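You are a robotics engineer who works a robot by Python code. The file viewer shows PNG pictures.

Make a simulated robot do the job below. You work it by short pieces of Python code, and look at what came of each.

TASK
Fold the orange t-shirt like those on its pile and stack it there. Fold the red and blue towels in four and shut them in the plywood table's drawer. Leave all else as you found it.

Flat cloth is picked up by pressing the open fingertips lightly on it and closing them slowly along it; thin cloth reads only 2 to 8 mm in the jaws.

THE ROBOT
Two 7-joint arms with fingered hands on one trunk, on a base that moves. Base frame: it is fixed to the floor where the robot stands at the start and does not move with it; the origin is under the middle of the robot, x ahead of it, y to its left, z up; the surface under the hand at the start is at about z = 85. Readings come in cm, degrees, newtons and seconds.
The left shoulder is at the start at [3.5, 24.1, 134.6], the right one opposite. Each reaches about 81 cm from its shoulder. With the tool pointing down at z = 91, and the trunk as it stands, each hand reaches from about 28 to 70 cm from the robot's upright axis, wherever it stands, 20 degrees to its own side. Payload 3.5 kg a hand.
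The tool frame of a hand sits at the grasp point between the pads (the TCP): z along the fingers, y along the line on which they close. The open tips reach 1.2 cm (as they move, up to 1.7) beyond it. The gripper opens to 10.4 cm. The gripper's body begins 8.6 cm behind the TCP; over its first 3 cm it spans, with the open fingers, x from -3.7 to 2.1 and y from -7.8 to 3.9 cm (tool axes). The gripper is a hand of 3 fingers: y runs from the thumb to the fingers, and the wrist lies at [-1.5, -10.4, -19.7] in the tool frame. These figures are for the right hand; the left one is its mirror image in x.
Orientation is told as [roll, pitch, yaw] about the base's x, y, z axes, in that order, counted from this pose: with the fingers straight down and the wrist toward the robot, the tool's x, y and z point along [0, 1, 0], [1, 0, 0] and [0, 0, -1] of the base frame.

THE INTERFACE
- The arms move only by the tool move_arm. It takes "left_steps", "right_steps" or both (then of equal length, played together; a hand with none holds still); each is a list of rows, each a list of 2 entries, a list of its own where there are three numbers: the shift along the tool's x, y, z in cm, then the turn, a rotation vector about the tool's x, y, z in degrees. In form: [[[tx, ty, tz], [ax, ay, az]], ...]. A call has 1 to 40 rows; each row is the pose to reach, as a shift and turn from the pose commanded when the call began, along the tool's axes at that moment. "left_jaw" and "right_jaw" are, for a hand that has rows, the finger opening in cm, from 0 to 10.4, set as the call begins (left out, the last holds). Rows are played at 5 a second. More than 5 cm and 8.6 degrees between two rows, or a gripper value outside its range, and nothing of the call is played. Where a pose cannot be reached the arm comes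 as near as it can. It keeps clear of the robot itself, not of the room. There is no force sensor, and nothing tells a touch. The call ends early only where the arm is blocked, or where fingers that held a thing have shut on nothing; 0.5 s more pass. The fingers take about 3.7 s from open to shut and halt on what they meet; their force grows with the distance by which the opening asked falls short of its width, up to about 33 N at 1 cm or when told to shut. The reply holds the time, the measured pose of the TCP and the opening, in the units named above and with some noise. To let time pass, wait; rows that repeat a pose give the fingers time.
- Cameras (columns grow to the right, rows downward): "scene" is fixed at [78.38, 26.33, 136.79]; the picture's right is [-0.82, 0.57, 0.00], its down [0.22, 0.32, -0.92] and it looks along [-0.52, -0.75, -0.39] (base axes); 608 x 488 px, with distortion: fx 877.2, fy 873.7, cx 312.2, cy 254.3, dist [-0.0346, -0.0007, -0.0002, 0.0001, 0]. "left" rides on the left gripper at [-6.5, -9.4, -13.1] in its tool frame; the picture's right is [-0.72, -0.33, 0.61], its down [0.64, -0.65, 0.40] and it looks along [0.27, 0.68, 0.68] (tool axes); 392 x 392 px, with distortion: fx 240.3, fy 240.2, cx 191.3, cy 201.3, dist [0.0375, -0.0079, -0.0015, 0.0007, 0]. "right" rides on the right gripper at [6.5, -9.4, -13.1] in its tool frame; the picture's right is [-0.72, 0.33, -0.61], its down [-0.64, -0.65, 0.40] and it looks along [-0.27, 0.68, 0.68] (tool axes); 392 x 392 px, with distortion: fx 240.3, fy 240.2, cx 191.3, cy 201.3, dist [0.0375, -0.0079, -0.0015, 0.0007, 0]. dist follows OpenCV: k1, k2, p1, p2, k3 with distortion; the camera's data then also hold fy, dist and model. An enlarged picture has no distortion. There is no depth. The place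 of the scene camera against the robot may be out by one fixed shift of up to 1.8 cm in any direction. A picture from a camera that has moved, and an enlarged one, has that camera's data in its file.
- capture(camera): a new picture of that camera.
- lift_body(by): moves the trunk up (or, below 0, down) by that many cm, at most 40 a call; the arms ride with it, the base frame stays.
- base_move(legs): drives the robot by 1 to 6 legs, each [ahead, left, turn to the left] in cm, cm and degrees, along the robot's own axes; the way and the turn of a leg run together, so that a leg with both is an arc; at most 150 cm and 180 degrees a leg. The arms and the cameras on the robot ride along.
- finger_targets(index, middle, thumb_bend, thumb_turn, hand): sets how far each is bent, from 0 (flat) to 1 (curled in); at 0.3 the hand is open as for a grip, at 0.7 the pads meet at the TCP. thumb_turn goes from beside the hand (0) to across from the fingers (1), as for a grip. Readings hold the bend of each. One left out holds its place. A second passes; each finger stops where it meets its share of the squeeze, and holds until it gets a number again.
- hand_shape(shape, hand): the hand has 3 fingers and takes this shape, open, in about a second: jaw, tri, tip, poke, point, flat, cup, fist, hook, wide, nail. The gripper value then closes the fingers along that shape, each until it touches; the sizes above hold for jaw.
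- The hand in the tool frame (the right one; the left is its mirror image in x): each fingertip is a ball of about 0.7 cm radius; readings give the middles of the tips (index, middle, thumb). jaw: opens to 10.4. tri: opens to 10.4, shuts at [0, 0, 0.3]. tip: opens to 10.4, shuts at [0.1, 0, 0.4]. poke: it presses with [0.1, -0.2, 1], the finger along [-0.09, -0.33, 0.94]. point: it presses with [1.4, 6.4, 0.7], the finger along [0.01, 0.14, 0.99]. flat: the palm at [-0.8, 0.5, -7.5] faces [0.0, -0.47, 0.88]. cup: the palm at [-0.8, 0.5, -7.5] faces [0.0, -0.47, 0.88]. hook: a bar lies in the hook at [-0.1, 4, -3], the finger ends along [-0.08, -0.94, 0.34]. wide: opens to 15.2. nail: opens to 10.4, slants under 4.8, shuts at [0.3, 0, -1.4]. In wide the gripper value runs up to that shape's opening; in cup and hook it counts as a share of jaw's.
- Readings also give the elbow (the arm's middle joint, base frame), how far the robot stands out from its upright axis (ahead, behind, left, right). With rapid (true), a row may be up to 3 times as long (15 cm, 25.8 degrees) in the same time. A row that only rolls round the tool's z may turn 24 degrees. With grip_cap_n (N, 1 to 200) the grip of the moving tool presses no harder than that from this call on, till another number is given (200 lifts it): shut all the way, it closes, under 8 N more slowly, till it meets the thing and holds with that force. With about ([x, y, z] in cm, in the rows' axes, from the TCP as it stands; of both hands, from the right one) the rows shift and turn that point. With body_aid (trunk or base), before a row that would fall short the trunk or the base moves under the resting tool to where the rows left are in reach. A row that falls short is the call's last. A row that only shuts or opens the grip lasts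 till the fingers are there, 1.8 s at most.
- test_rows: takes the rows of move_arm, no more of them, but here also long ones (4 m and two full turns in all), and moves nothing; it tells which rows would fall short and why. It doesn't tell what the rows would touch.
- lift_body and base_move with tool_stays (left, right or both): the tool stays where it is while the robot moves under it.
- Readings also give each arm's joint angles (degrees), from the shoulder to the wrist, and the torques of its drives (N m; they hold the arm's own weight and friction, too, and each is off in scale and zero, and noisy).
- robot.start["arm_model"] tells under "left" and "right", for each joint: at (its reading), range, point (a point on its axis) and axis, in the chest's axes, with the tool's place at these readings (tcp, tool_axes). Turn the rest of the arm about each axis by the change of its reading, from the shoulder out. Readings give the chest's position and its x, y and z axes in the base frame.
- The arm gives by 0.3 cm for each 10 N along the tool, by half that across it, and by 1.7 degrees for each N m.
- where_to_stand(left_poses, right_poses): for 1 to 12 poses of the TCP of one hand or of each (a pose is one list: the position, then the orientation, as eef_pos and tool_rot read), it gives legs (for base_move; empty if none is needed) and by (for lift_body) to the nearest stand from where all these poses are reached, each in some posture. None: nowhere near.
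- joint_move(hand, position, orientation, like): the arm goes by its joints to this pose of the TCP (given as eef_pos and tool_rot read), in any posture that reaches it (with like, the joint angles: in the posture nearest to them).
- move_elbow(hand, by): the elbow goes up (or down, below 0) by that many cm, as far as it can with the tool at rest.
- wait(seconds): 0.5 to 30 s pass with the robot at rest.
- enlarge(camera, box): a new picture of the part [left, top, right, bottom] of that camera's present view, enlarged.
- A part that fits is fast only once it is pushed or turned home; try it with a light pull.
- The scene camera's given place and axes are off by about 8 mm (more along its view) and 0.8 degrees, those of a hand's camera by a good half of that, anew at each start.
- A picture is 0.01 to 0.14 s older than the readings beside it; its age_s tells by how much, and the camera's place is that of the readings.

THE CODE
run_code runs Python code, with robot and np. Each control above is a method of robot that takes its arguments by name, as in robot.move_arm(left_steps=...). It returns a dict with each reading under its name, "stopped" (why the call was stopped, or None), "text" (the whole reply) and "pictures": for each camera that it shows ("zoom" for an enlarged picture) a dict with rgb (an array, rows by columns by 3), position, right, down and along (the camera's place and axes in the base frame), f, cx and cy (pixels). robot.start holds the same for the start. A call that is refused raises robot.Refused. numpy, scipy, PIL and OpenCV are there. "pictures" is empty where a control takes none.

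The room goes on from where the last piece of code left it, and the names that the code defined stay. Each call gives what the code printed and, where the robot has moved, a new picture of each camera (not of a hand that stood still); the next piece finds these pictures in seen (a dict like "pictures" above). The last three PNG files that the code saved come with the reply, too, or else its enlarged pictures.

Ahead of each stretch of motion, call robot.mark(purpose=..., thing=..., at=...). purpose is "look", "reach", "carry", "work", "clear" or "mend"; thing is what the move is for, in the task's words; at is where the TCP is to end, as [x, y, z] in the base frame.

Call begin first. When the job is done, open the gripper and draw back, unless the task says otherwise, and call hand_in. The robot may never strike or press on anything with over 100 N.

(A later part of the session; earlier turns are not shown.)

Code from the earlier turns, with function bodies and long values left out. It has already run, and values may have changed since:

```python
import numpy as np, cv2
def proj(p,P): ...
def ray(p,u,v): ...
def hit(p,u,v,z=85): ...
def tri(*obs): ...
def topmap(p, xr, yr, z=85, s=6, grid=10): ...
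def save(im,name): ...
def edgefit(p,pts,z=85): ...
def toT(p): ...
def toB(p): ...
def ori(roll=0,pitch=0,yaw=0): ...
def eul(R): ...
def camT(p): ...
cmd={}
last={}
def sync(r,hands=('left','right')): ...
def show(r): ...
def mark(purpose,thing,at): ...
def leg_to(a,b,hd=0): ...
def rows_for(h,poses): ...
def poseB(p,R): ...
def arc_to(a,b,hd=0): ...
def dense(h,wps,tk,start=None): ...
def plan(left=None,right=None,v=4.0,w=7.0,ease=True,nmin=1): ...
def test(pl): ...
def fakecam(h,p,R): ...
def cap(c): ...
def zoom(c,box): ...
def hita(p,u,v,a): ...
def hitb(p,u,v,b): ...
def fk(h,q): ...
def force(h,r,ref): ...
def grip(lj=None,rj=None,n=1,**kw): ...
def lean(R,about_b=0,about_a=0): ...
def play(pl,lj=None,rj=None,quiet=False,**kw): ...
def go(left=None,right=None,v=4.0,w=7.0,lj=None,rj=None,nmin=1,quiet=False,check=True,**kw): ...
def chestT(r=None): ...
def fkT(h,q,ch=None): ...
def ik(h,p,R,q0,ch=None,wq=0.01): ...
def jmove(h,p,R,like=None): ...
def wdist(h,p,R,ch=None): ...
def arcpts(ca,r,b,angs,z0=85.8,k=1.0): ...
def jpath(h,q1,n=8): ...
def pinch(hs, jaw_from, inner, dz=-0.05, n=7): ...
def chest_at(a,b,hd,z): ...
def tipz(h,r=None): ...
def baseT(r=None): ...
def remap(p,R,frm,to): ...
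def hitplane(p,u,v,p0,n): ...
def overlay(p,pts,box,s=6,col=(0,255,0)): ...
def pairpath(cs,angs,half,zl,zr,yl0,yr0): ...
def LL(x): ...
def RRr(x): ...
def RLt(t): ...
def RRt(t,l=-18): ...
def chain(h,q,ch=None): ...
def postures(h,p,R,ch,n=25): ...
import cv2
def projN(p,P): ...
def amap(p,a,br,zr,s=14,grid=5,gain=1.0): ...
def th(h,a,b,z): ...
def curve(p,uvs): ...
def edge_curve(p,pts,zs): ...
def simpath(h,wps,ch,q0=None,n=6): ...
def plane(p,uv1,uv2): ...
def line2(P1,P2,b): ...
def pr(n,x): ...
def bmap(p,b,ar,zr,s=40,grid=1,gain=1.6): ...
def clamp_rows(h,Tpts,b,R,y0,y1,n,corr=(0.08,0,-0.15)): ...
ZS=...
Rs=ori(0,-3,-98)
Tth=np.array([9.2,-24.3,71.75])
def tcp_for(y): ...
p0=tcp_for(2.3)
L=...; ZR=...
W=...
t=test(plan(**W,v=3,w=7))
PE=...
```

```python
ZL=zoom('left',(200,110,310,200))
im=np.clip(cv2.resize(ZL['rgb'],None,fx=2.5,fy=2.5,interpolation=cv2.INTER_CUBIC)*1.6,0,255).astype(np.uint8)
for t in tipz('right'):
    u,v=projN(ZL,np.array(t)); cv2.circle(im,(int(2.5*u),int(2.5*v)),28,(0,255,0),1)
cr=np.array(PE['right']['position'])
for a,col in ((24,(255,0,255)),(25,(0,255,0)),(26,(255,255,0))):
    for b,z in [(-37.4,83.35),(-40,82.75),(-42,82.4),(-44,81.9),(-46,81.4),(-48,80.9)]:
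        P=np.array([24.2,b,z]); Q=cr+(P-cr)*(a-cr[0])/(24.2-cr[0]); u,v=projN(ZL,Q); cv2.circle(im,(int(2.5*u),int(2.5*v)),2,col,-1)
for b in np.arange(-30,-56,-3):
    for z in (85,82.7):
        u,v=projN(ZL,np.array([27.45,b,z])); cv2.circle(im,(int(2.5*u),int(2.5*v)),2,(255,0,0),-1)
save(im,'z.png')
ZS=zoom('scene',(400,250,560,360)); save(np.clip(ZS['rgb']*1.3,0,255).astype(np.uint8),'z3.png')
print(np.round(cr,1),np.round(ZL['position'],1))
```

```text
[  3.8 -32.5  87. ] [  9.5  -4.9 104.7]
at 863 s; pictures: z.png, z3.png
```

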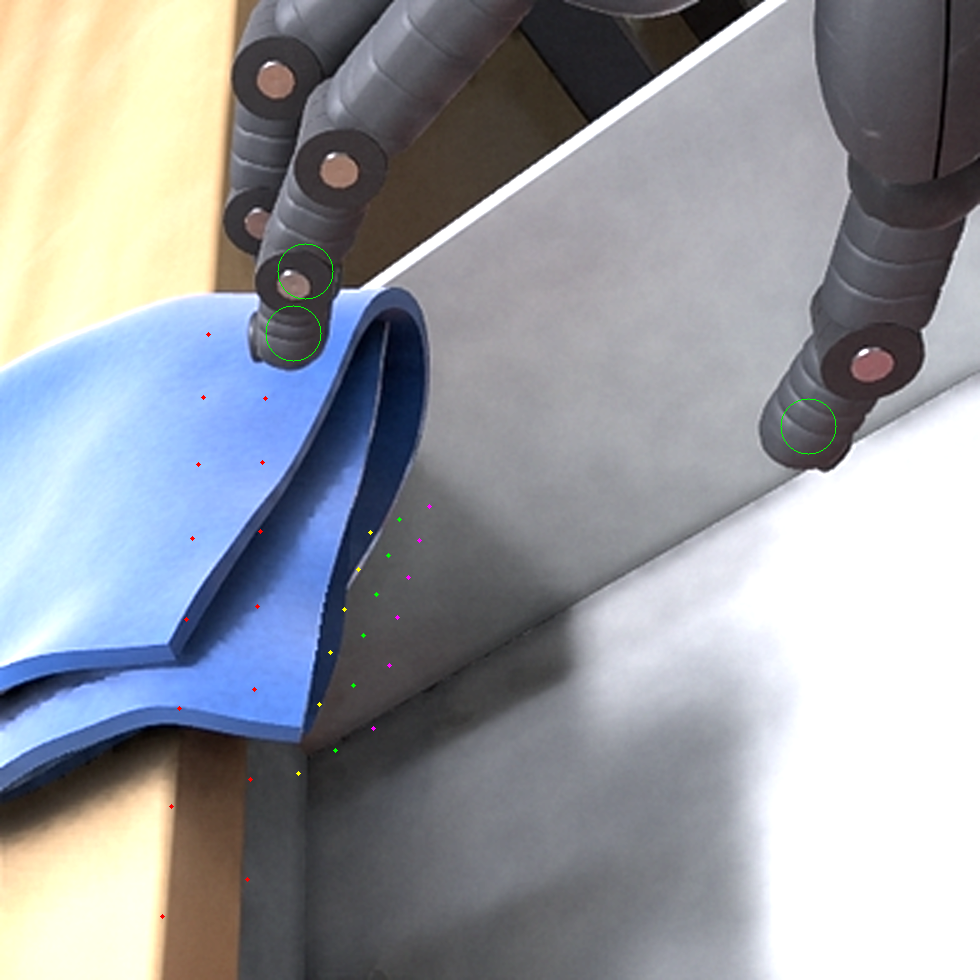

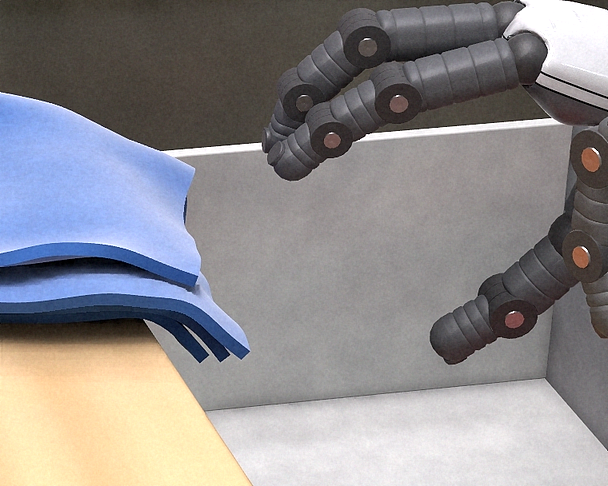

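```python
Rb=ori(0,-50,-11); corr=np.array([0.13,-0.07,-0.12])
def tcpR(T,y): return np.array(T,float)+y*Rb[:,1]-0.27*Rb[:,2]+corr
mark('reach','blue towel',[28,-43.5,87])
r0=dict(last)
W=dict(right=[(tcpR((20.5,-42.3,80.2),5.72),Rb),(tcpR((28.1,-43.5,79.9),5.72),Rb)])
t=test(plan(**W,v=1.7)); print(t)
if t.startswith('every'):
    r=go(**W,v=1.7,rj=9.8,quiet=True); print(tipz('right'),r['right_fingertips'])
    pl={'right':[(tcpR((a,-43.4,z),5.72),Rb) for a,z in [(28.1,80.5),(27.9,81.2),(27.45,81.7),(26.9,82.05),(26.6,82.5),(26.55,83.1),(26.5,83.8),(26.5,84.3)]]}
    r=play(pl); print(tipz('right'))
    ZL=zoom('left',(190,100,300,200)); ZR=zoom('right',(40,180,240,380))
    save(np.clip(np.hstack([cv2.resize(x['rgb'],None,fx=2,fy=2,interpolation=cv2.INTER_CUBIC) for x in (ZL,ZR)])*1.6,0,255).astype(np.uint8),'z.png')
    ZS=zoom('scene',(380,250,540,370)); save(np.clip(ZS['rgb']*1.3,0,255).astype(np.uint8),'z3.png')
```

```text
every row is in reach
right fingertips at the last pose, as now bent (base frame): [[13.6, -54.6, 87.7], [12.6, -56.0, 87.7], [8.2, -51.6, 80.5]]
[[35.4, -44.34, 88.54], [35.05, -46.03, 88.4], [27.93, -43.49, 79.84]] [[0.56, 5.72, 0.29], [-1.17, 5.59, 0.36], [-0.01, -5.77, 0.2]]
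left T [ 19.93 -14.94  95.11] rot [ -0.2 -18.1 -70.2] gap 4.93 elbow [ -1.  23. 108.] q [66.6, 53.8, -63.7, 117.8, 87.7, -44.4, -17.2]
right T [ 29.88 -44.09  88.79] rot [ -0.  -49.8 -10.8] gap 9.3 elbow [ -7. -65.  95.] q [32.1, 38.8, -59.5, 115.3, -46.7, -72.5, 86.6]
t 866.8 base T [-25.9 -24.4] 0.4 chest [-20.2 -24.2 117.4] bow 8.9 travel [-26.9, 48.5] out [60.0, 24.0, 54.0, 48.0] stopped None
[[33.83, -44.27, 92.97], [33.48, -45.97, 92.83], [26.48, -43.35, 84.31]]
at 867 s; pictures: scene, right, z.png, z3.png
```

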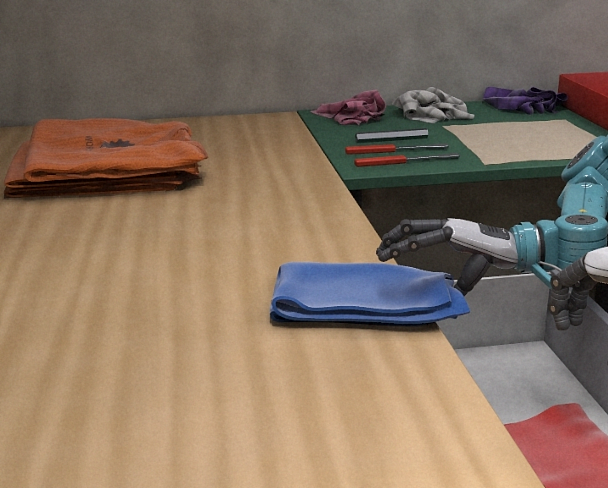

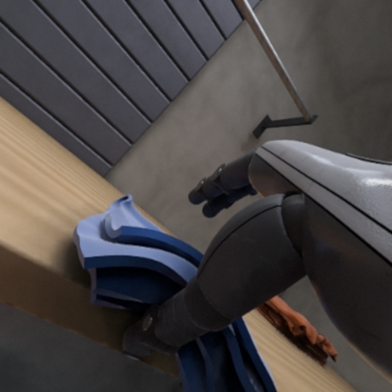

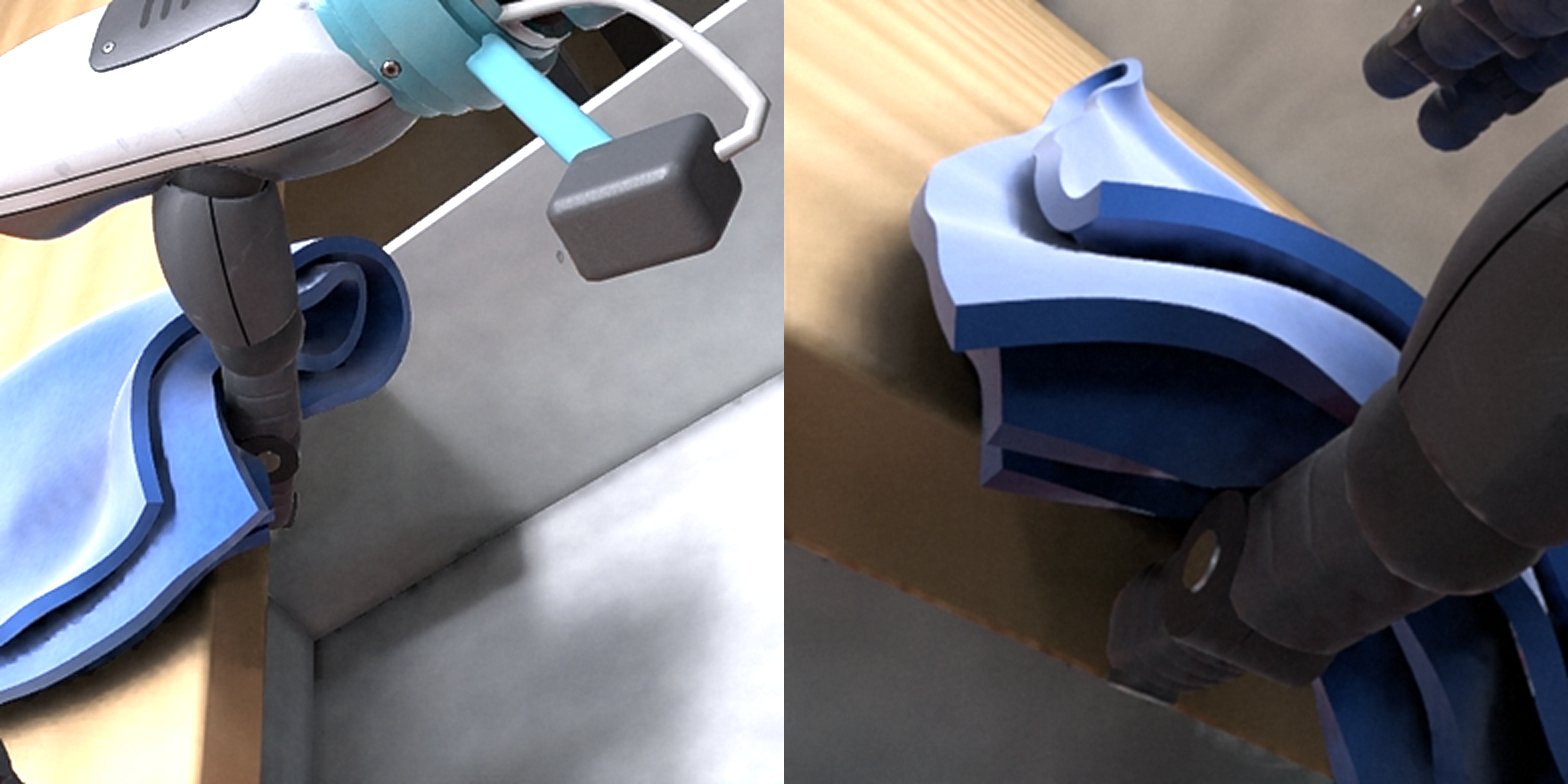

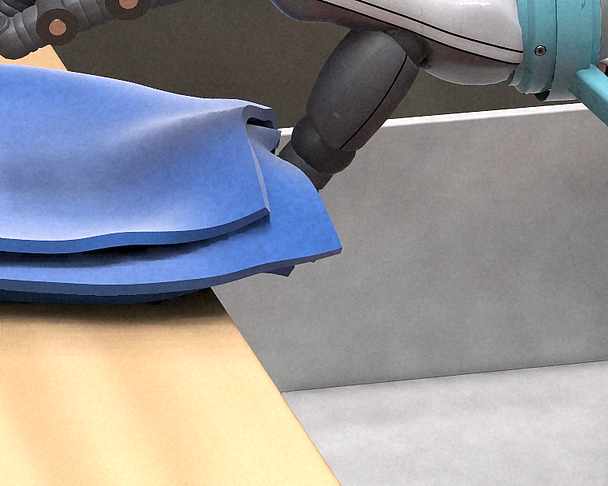

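```python
mark('work','blue towel',[27.4,-43.5,87])
pl=clamp_rows('right',[(26.5,-43.4,84.3),(26.45,-43.4,85.3),(26.6,-43.4,85.75),(26.8,-43.4,85.8)],-43.4,Rb,5.75,1.35,17,corr=corr)
r=play(pl,rj=0); print(tipz('right'),r['right_fingertips'])
ZL=zoom('left',(190,100,300,200)); ZR=zoom('right',(60,160,260,360))
save(np.clip(np.hstack([cv2.resize(x['rgb'],None,fx=2,fy=2,interpolation=cv2.INTER_CUBIC) for x in (ZL,ZR)])*1.6,0,255).astype(np.uint8),'z.png')
```

```text
left T [ 19.92 -14.95  95.11] rot [ -0.2 -18.1 -70.2] gap 4.93 elbow [ -1.  23. 108.] q [66.6, 53.8, -63.7, 117.8, 87.7, -44.4, -17.2]
right T [ 27.38 -43.54  87.05] rot [ -0.  -49.9 -10.8] gap 0.15 elbow [ -8. -65.  94.] q [28.0, 38.6, -60.9, 116.4, -51.7, -73.9, 88.5]
t 871.0 base T [-25.9 -24.4] 0.4 chest [-20.2 -24.2 117.4] bow 8.9 travel [-26.9, 48.5] out [55.0, 24.0, 54.0, 48.0] stopped None
[[28.12, -43.07, 87.09], [27.88, -44.74, 87.11], [26.33, -43.29, 85.22]] [[0.6, 0.44, 0.46], [-1.09, 0.51, 0.51], [0.05, -2.1, 0.35]]
at 872 s; pictures: scene, right, z.png
```

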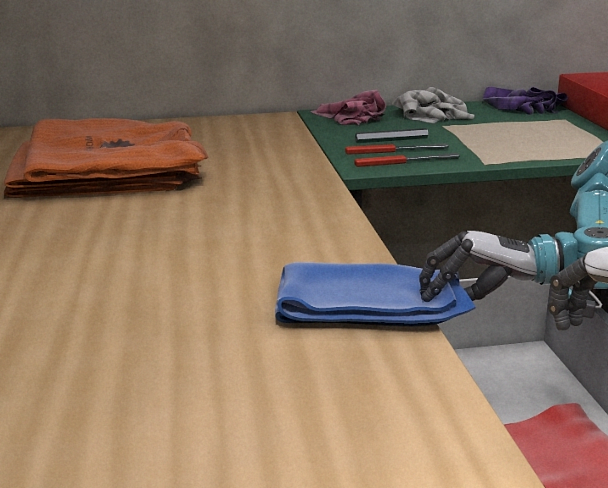

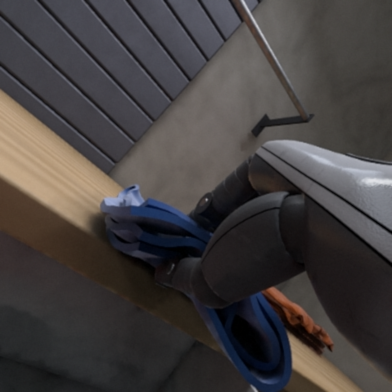

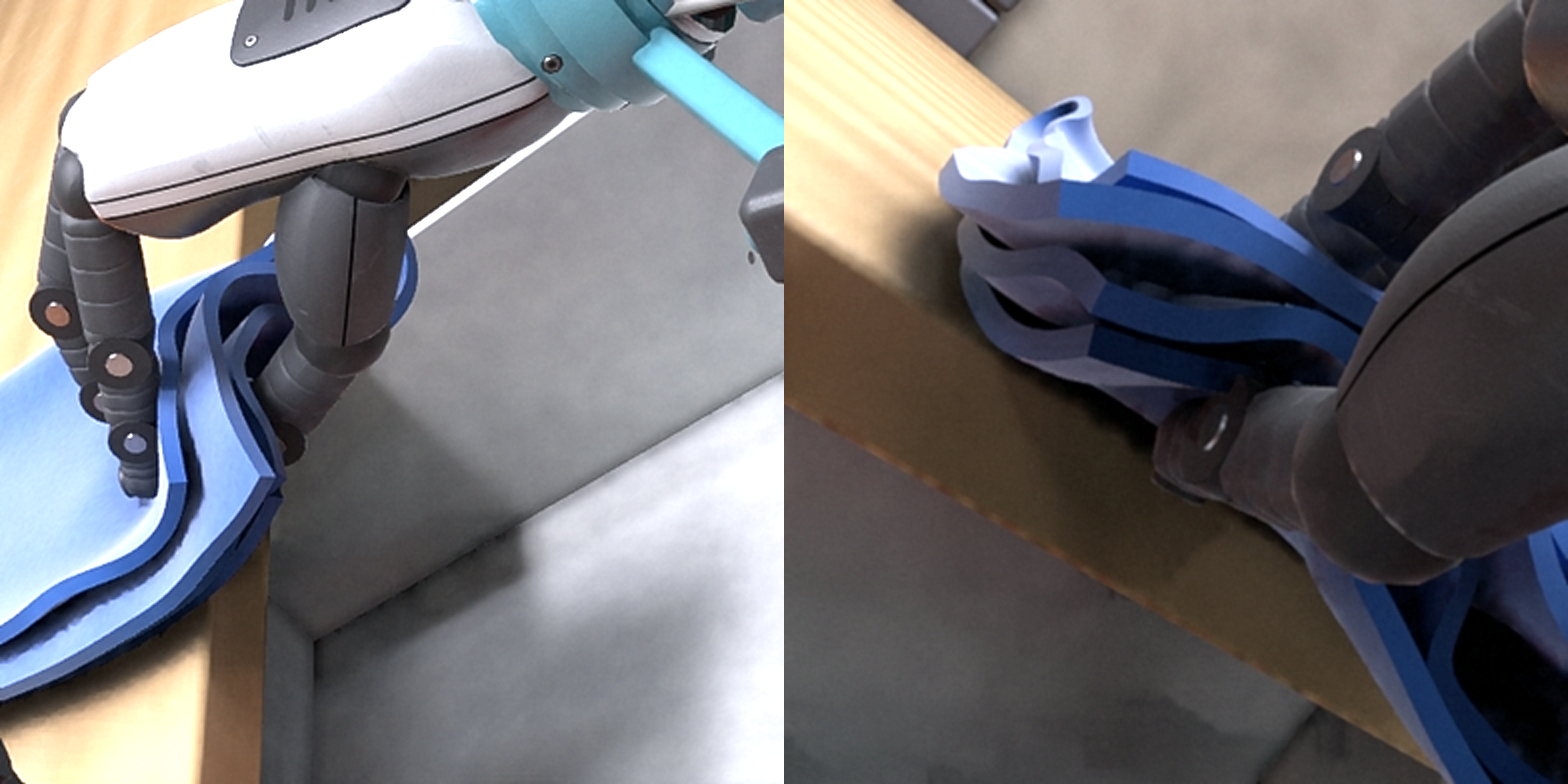

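```python
mark('carry','blue towel',[15.5,-53,101])
W=dict(right=[([28,-43.8,93],ori(0,-44,-11)),([29,-44.5,102],ori(0,-32,-6)),([27,-45.5,110],ori(0,-20,14)),([17.5,-48,109],ori(0,-8,62)),([15.5,-52,101],ori(0,0,88))],
       left=[([20.2,-14,95.3],ori(0,-18,-70)),([20.5,-12,95.8],ori(0,-16,-72)),([21,-10,96],ori(0,-14,-74)),([21,-9,96],ori(0,-12,-76)),([21,-9,96],ori(0,-12,-76))])
t=test(plan(**W,v=3,w=6.5)); print(t)
if t.startswith('every'):
    r=go(**W,v=3,w=6.5)
    print(r['right_fingertips'])
    ZS=zoom('scene',(400,130,608,380)); save(np.clip(ZS['rgb']*1.3,0,255).astype(np.uint8),'z3.png')
```

```text
every row is in reach
left fingertips at the last pose, as now bent (base frame): [[14.2, -19.8, 96.4], [15.9, -20.1, 96.4], [16.0, -13.6, 95.2]]
right fingertips at the last pose, as now bent (base frame): [[-7.8, -53.1, 100.7], [-6.2, -53.8, 100.7], [-8.2, -55.2, 100.8]]
left T [20.91 -8.91 96.13] rot [ -0.1 -12.  -75.8] gap 4.93 elbow [ -2.  24. 110.] q [70.5, 57.5, -61.7, 110.5, 102.6, -55.8, -33.9]
right T [ 15.44 -51.99 101.08] rot [ 0.1 -0.3 88.3] gap 0.0 elbow [ -5. -74. 107.] q [50.7, 59.1, -19.8, 110.7, 105.7, -96.7, -44.7]
t 876.7 base T [-25.9 -24.4] 0.4 chest [-20.2 -24.2 117.5] bow 8.8 travel [-26.9, 48.5] out [51.0, 24.0, 56.0, 57.0] stopped None
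[[0.75, 0.28, 0.38], [-1.19, -0.09, 0.29], [0.6, -1.73, 0.46]]
at 878 s; pictures: scene, right, left, z3.png
```

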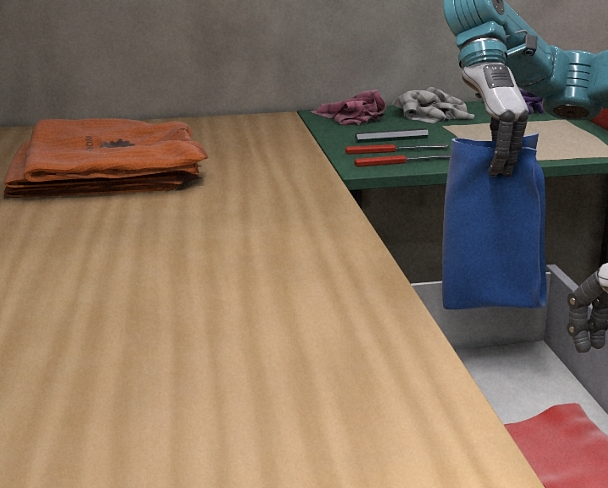

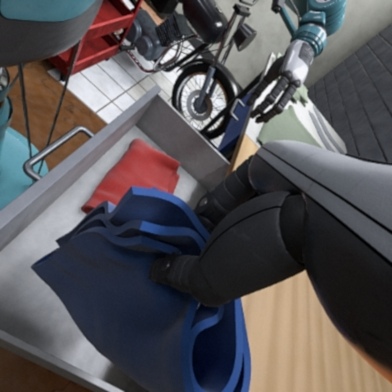

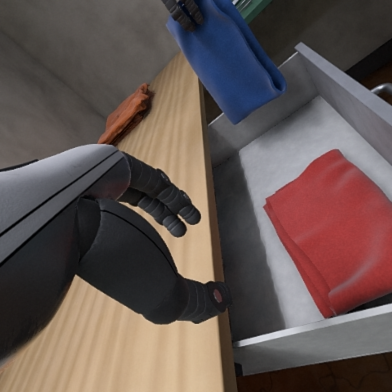

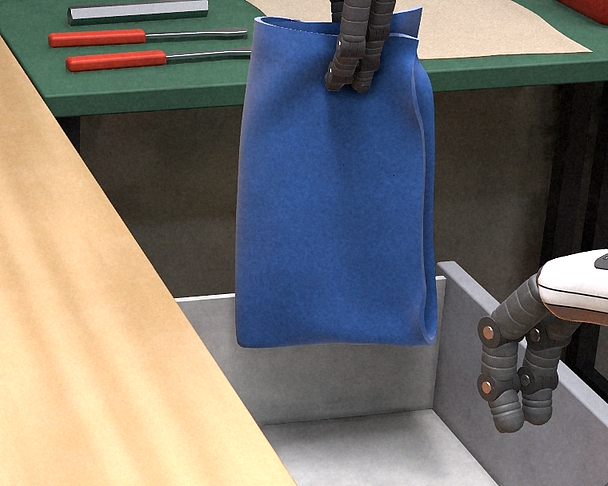

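```python
L=cap('left'); S=cap('scene')
pr('fold corner',tri((L,235,123),(S,445,308))); pr('open corner',tri((L,283,92),(S,541,306)))
pr('drawer corner',tri((L,319,96),(S,543,340)))
print(hit(L,319,96,69.7).round(1))
W=dict(right=[([16,-54.6,95],ori(0,2,88)),([16,-54.6,90],ori(0,6,88)),([16,-51.5,84.5],ori(0,15,88)),([16,-45.5,79],ori(0,25,88)),([16,-38.3,74.8],ori(0,38,88)),([16,-33,76],ori(0,34,88))])
print(test(plan(**W,v=2,w=5)))
for x in simpath('right',[cmd['right']]+[(np.array(p,float),R) for p,R in W['right']],chestT()): print(x[:3],chain('right',np.array(x[0],float))[3:7].round(0).tolist())
```

```text
fold corner [ 21.2 -51.5  80.4] [0.46, 0.46]
open corner [ 10.1 -43.9  83.3] [0.35, 0.35]
drawer corner [  4.3 -53.5  72.1] [0.33, 0.33]
[  3.8 -58.   69.7]
every row is in reach
right fingertips at the last pose, as now bent (base frame): [[0.2, -36.2, 75.6], [1.8, -37.3, 75.9], [-0.3, -37.8, 76.7]]
([42, 61, -20, 108, 101, -92, -54], 0.0, 38.8) [[-7.0, -74.0, 106.0], [2.0, -72.0, 108.0], [17.0, -64.0, 115.0], [17.0, -61.0, 111.0]]
([38, 60, -24, 108, 93, -89, -56], 0.0, 38.8) [[-8.0, -74.0, 104.0], [1.0, -72.0, 106.0], [17.0, -63.0, 111.0], [17.0, -60.0, 106.0]]
([39, 53, -34, 110, 78, -88, -49], 0.0, 38.0) [[-6.0, -71.0, 102.0], [3.0, -68.0, 102.0], [17.0, -57.0, 106.0], [17.0, -55.0, 101.0]]
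([42, 40, -47, 107, 59, -92, -39], 0.0, 39.0) [[-3.0, -66.0, 98.0], [5.0, -61.0, 98.0], [17.0, -47.0, 101.0], [17.0, -46.0, 95.0]]
([47, 22, -60, 95, 43, -98, -30], 0.0, 43.4) [[1.0, -57.0, 95.0], [8.0, -51.0, 94.0], [18.0, -35.0, 97.0], [18.0, -35.0, 91.0]]
([48, 15, -60, 93, 43, -98, -28], 0.0, 44.1) [[2.0, -54.0, 95.0], [8.0, -47.0, 95.0], [17.0, -30.0, 98.0], [17.0, -30.0, 92.0]]
at 879 s; pictures: scene
```

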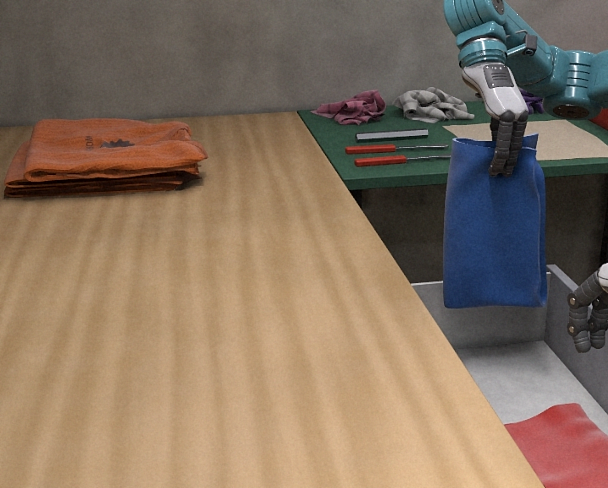

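```python
mark('carry','blue towel',[15.8,-36.5,74.5])
W=dict(right=[([15.8,-54.5,95.5],ori(0,2,88)),([15.8,-54.7,90],ori(0,6,88)),([15.8,-51.5,84.3],ori(0,15,88)),([15.8,-45,78.7],ori(0,26,88)),([15.8,-37.3,74.5],ori(0,40,88))])
r=go(**W,v=2,w=5)
print(r['right_fingertips'])
ZS=zoom('scene',(430,280,608,470)); save(np.clip(ZS['rgb']*1.3,0,255).astype(np.uint8),'z3.png')
ZL=zoom('left',(200,70,380,250)); Rr=cap('right')
save(np.clip(np.hstack([cv2.resize(x['rgb'],None,fx=2,fy=2,interpolation=cv2.INTER_CUBIC) for x in (ZL,Rr)])*1.4,0,255).astype(np.uint8),'z.png')
```

```text
left T [20.92 -8.91 96.13] rot [  0.  -12.  -75.9] gap 4.93 elbow [ -2.  24. 110.] q [70.5, 57.4, -61.8, 110.5, 102.6, -55.8, -33.9]
right T [ 15.66 -37.23  74.61] rot [ 0.1 40.1 88.1] gap 0.0 elbow [  2. -56.  95.] q [47.9, 19.2, -62.0, 93.5, 41.5, -99.3, -28.8]
t 883.6 base T [-25.9 -24.4] 0.4 chest [-20.2 -24.2 117.5] bow 8.8 travel [-26.9, 48.5] out [51.0, 24.0, 56.0, 39.0] stopped None
[[0.68, 0.18, 0.35], [-1.19, -0.12, 0.31], [0.45, -1.78, 0.45]]
at 884 s; pictures: scene, right, z3.png, z.png
```

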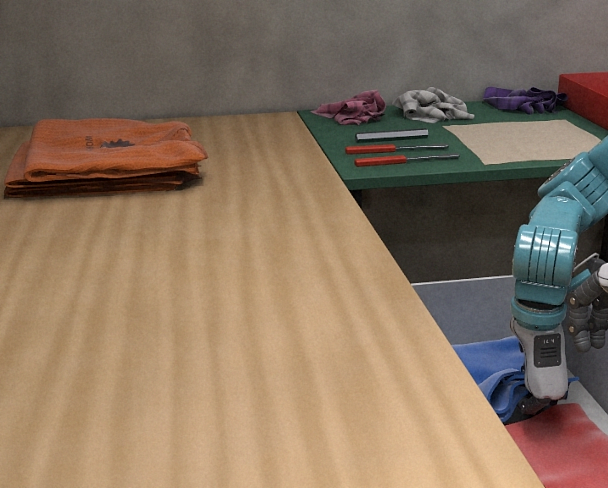

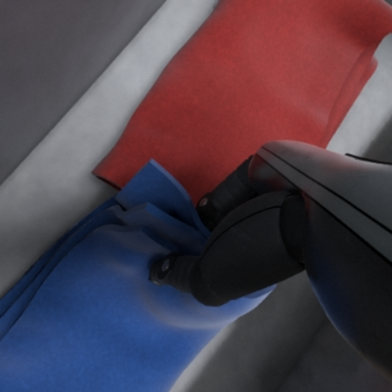

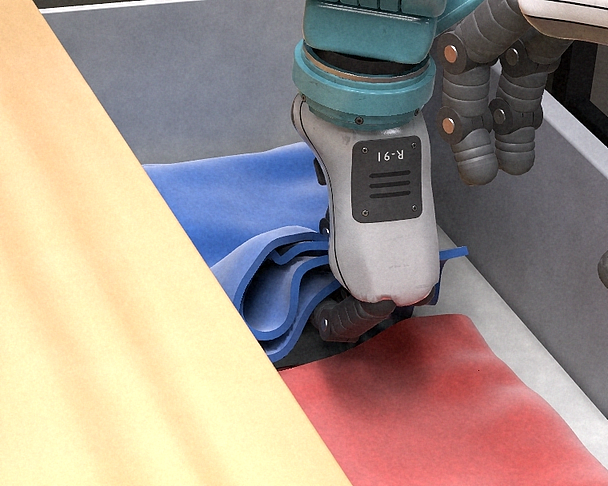

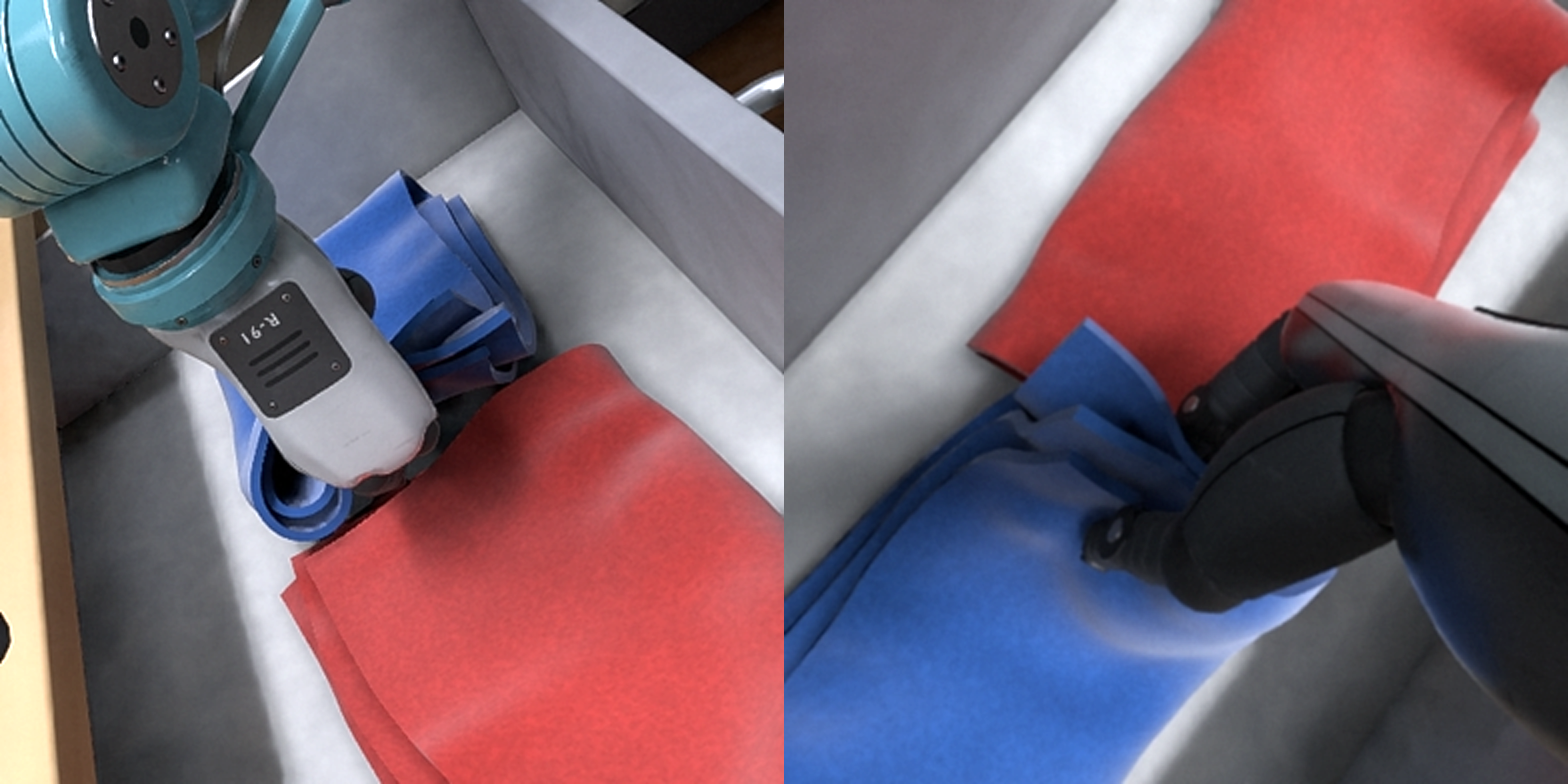

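```python
r=go(right=[([15.8,-36.2,74.2],ori(0,44,88))],v=0.8,w=4,quiet=True)
mark('clear','blue towel',[15.5,-29,84])
r=grip(None,2.8,quiet=True)
W=dict(right=[([15.7,-31.3,74.5],ori(0,30,88)),([15.5,-29.5,76.5],ori(0,22,88)),([15,-31,88],ori(0,8,84))])
t=test(plan(**W,v=1.8,w=5)); print(t)
if t.startswith('every'):
    r=go(**W,v=1.8,w=5)
    ZS=zoom('scene',(430,280,608,470)); save(np.clip(ZS['rgb']*1.3,0,255).astype(np.uint8),'z3.png')
    ZL=zoom('left',(200,70,380,250)); Rr=cap('right')
    save(np.clip(np.hstack([cv2.resize(x['rgb'],None,fx=2,fy=2,interpolation=cv2.INTER_CUBIC) for x in (ZL,Rr)])*1.4,0,255).astype(np.uint8),'z.png')
```

```text
every row is in reach
right fingertips at the last pose, as now bent (base frame): [[1.3, -32.3, 87.5], [2.8, -33.1, 87.4], [-0.3, -36.2, 88.1]]
left T [20.92 -8.9  96.12] rot [ -0.1 -12.1 -75.8] gap 4.93 elbow [ -2.  24. 110.] q [70.5, 57.4, -61.7, 110.5, 102.6, -55.8, -33.9]
right T [ 14.84 -30.95  88.13] rot [ 0.1  8.3 84.3] gap 2.85 elbow [  1. -58.  96.] q [46.1, 23.4, -41.4, 115.2, 61.2, -95.9, -21.7]
t 889.3 base T [-25.9 -24.4] 0.4 chest [-20.2 -24.2 117.5] bow 8.8 travel [-26.9, 48.5] out [51.0, 24.0, 56.0, 41.0] stopped None
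at 889 s; pictures: scene, right, z3.png, z.png
```

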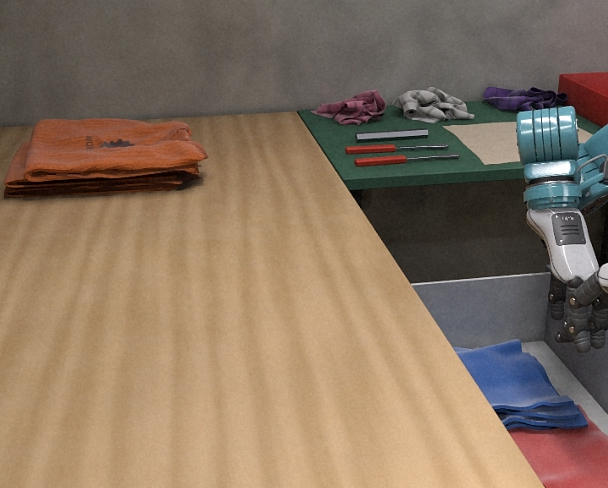

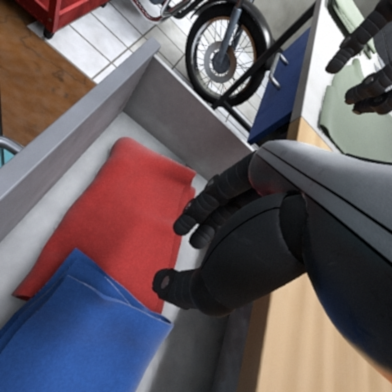

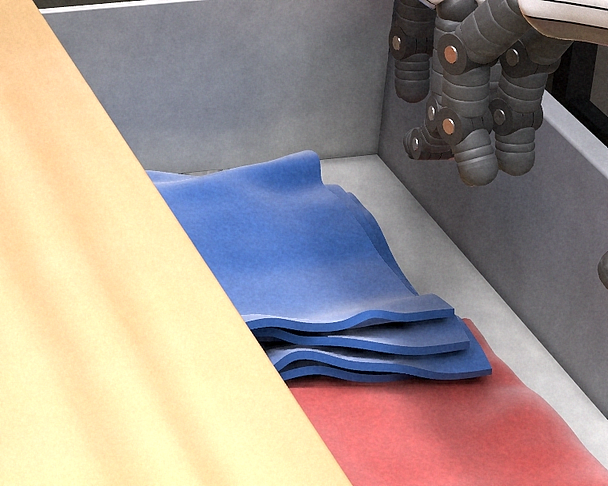

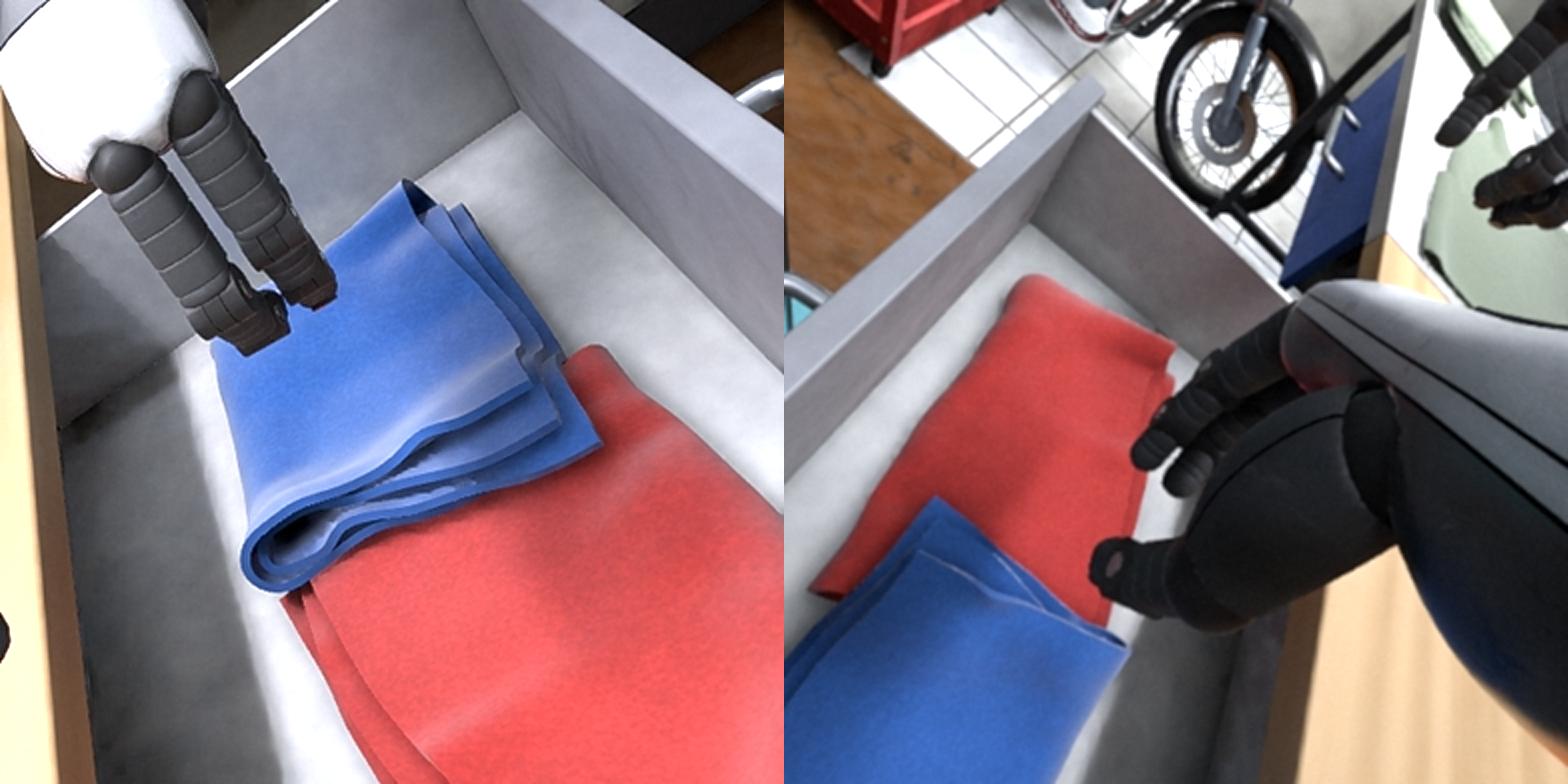

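```python
Lz=cap('left'); save(np.clip(topmap(Lz,(0,38),(-62,-4),71.5,s=14,grid=5)*1.3,0,255).astype(np.uint8),'t.png')
W=dict(right=[([12.5,-36,88.5],ori(0,-28,60)),([5,-43,88],ori(0,-55,34)),([-2.5,-46,85.5],ori(0,-60,18)),([-2.3,-45.5,77.5],ori(0,-60,14))])
t=test(plan(**W,v=3,w=7)); print(t)
print(test(plan(right=W['right']+[([27.5,-45.5,77.3],ori(0,-60,8))],v=4,w=8)))
if t.startswith('every'):
    mark('reach','drawer',[0.5,-45.5,77.5])
    r=go(**W,v=3,w=7,rj=0)
    print(tipz('right'))
```

```text
every row is in reach
right fingertips at the last pose, as now bent (base frame): [[-19.5, -40.1, 79.3], [-19.8, -41.8, 79.3], [-21.8, -40.3, 75.6]]
every row is in reach
right fingertips at the last pose, as now bent (base frame): [[7.7, -52.5, 79.0], [7.3, -54.1, 79.0], [5.4, -52.4, 75.3]]
left T [20.9  -8.92 96.12] rot [ -0.1 -12.1 -75.9] gap 4.93 elbow [ -2.  24. 110.] q [70.6, 57.5, -61.7, 110.6, 102.6, -55.9, -33.8]
right T [ -2.45 -45.51  77.63] rot [  0.6 -59.9  13.3] gap 0.0 elbow [-42. -48.  99.] q [-49.8, -1.1, 8.5, 106.7, 157.7, -53.3, -156.5]
t 893.6 base T [-25.9 -24.4] 0.4 chest [-20.2 -24.2 117.4] bow 8.9 travel [-26.9, 48.5] out [51.0, 24.0, 56.0, 33.0] stopped None
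[[-2.1, -44.71, 77.73], [-1.73, -46.42, 77.74], [-2.53, -45.65, 76.91]]
at 894 s; pictures: scene, right, t.png
```

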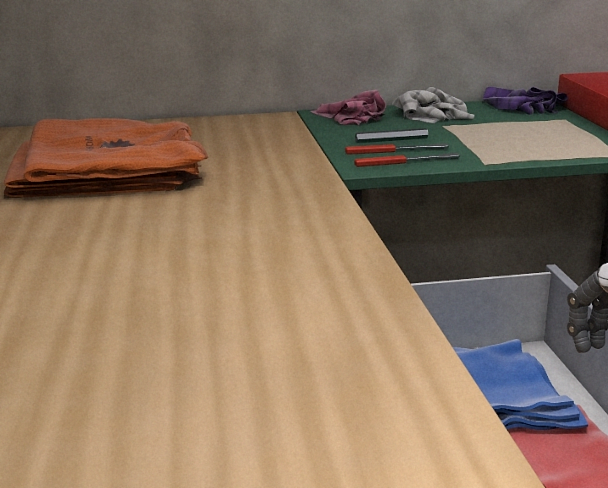

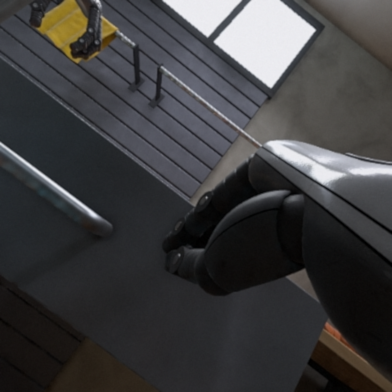

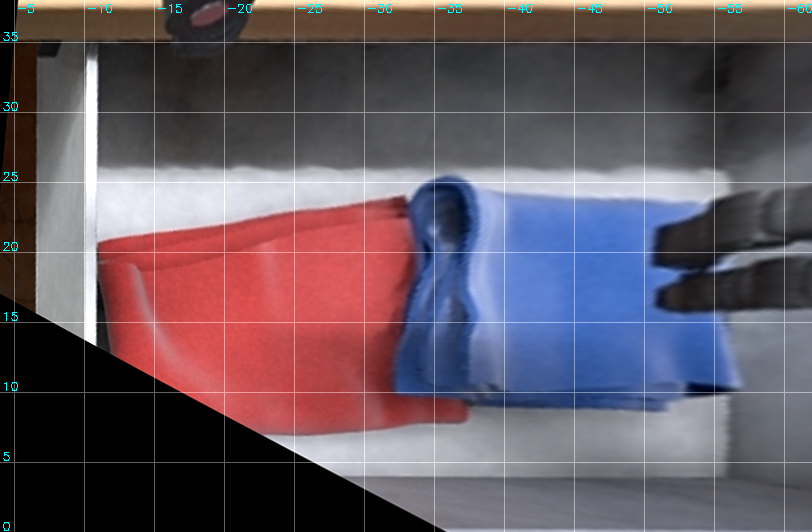

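```python
mark('work','drawer',[27,-45.5,77.3])
aa=[-1.3,-0.2,0.8,1.9,3.4]+list(np.arange(5.4,23.5,2.0))+[24.8,25.8,26.4]
pl={'right':[(np.array([a,-45.5,77.4]),ori(0,-60,14-6*(a+2.3)/29)) for a in aa]}
t=test(pl); print(t)
if t.startswith('every'):
    r=play(pl); print(tipz('right'),r['right_fingertips'])
    ZL=zoom('left',(190,60,330,200)); save(np.clip(cv2.resize(ZL['rgb'],None,fx=2,fy=2,interpolation=cv2.INTER_CUBIC)*1.6,0,255).astype(np.uint8),'z.png')
```

```text
every row is in reach
right fingertips at the last pose, as now bent (base frame): [[5.9, -51.7, 77.5], [5.4, -53.4, 77.5], [5.1, -52.3, 76.8]]
left T [20.92 -8.9  96.13] rot [  0.  -12.  -75.8] gap 4.93 elbow [ -2.  24. 110.] q [70.6, 57.5, -61.7, 110.6, 102.6, -55.9, -33.8]
right T [ 26.26 -45.38  77.45] rot [  0.3 -59.9   8.2] gap 0.0 elbow [-22. -47.  87.] q [-4.0, -2.2, 6.2, 90.7, 141.9, -24.0, -143.2]
t 897.9 base T [-25.9 -24.4] 0.4 chest [-20.2 -24.2 117.4] bow 8.9 travel [-26.9, 48.5] out [54.0, 24.0, 56.0, 31.0] stopped None
[[26.72, -44.64, 77.64], [26.83, -46.35, 77.56], [26.17, -45.52, 76.73]] [[0.67, 0.44, 0.39], [-1.04, 0.31, 0.31], [-0.12, -0.68, 0.26]]
at 898 s; pictures: scene, right, z.png
```

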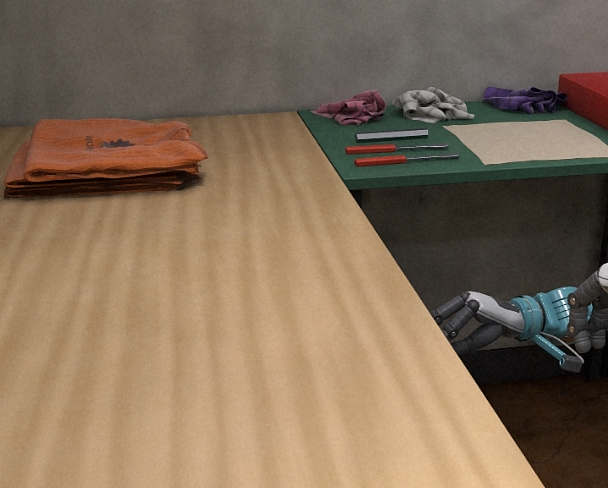

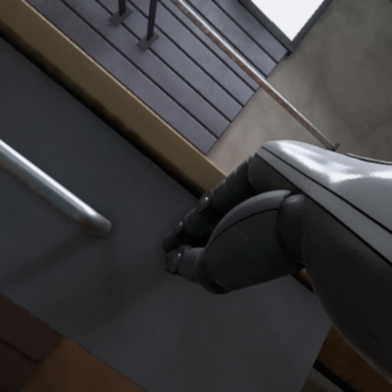

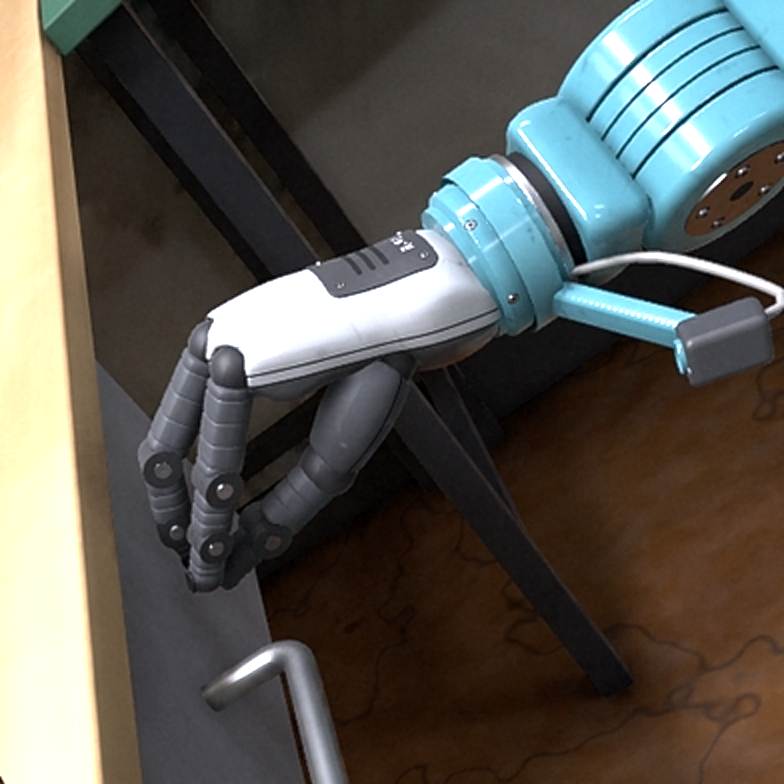

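```python
rp=dict(last); R_=cmd['right'][1]
for a in (27.2,27.7,28.2):
    r=play({'right':[(np.array([a,-45.5,77.4]),R_)]},quiet=True)
    p=toT(r['right_eef_pos']); tz=tipz('right')
    print(a,p.round(2),'lag',round(a-p[0],2),'tips',[t[0] for t in tz],force('right',r,rp)[0])
    if force('right',r,rp)[0][0]<-7 or a-p[0]>0.45 or r.get('bad'): break
ZL=zoom('left',(190,60,330,200)); save(np.clip(cv2.resize(ZL['rgb'],None,fx=2,fy=2,interpolation=cv2.INTER_CUBIC)*1.6,0,255).astype(np.uint8),'z.png')
print('foot',hit(ZL,213/2,697/2,75.35).round(2))
```

```text
27.2 [ 27.06 -45.43  77.45] lag 0.14 tips [27.52, 27.63, 26.96] [-1.7 -0.8  0.7]
27.7 [ 27.34 -45.37  77.53] lag 0.36 tips [27.75, 27.81, 27.25] [-7.6  0.3  1.8]
foot [ 28.71 -40.52  75.35]
at 899 s; pictures: scene, right, z.png
```

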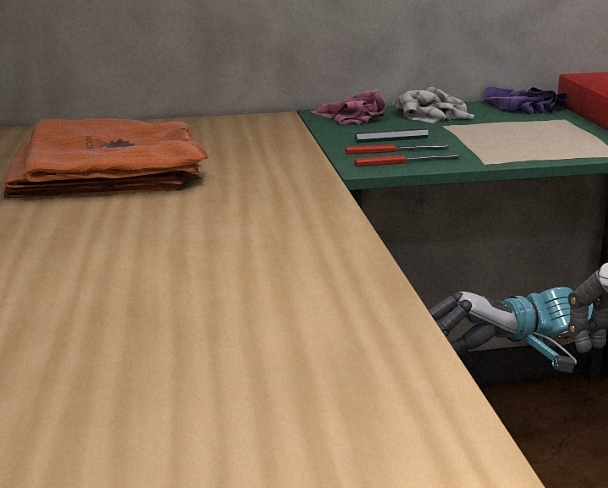

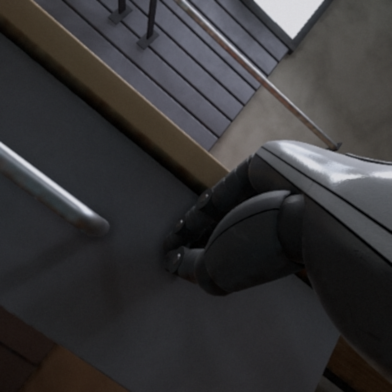

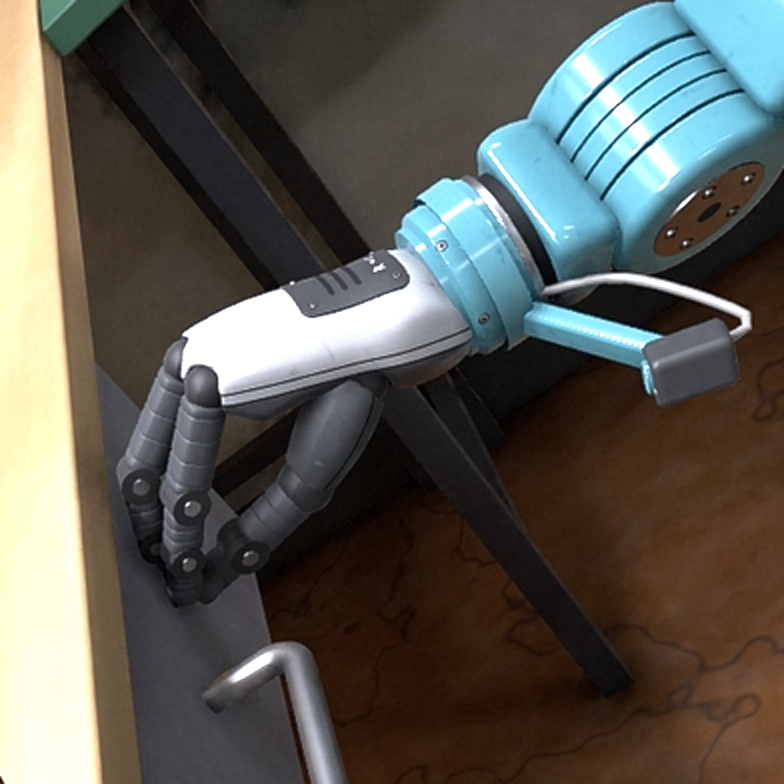

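```python
mark('clear','drawer',[13,-45,84])
W=dict(right=[([22,-45.5,78],ori(0,-60,8)),([13,-45,84],ori(0,-54,12))])
t=test(plan(**W,v=2.5)); print(t)
if t.startswith('every'):
    r=go(right=W['right'][:1],v=2.5,quiet=True)
    r=go(right=W['right'][1:],v=2.5,rj=7)
    ZL=zoom('left',(190,60,330,200)); print('foot',hit(ZL,213/2,697/2,75.35).round(2))
    save(np.clip(cv2.resize(ZL['rgb'],None,fx=2,fy=2,interpolation=cv2.INTER_CUBIC)*1.6,0,255).astype(np.uint8),'z.png')
    ZS=zoom('scene',(0,90,230,220)); save(np.clip(ZS['rgb']*1.3,0,255).astype(np.uint8),'z3.png')
    S=cap('scene'); s0=robot.start['pictures']['scene']['rgb']
    save(np.hstack([np.asarray(s0,np.uint8),np.asarray(S['rgb'],np.uint8)]),'cmp.png')
```

```text
every row is in reach
right fingertips at the last pose, as now bent (base frame): [[-6.2, -45.8, 84.1], [-6.7, -47.4, 84.0], [-7.0, -46.3, 83.5]]
left T [20.91 -8.91 96.12] rot [ -0.1 -12.  -75.8] gap 4.93 elbow [ -2.  24. 110.] q [70.6, 57.5, -61.7, 110.6, 102.6, -55.9, -33.8]
right T [ 12.86 -44.93  84.09] rot [  0.  -54.   12.1] gap 6.91 elbow [-36. -53.  93.] q [-33.0, 8.9, 0.8, 126.1, 141.3, -10.0, -134.4]
t 901.9 base T [-25.9 -24.4] 0.4 chest [-20.1 -24.2 117.4] bow 8.9 travel [-26.9, 48.5] out [51.0, 24.0, 56.0, 34.0] stopped None
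foot [ 28.72 -40.41  75.35]
at 902 s; pictures: scene, right, z.png, z3.png, cmp.png
```

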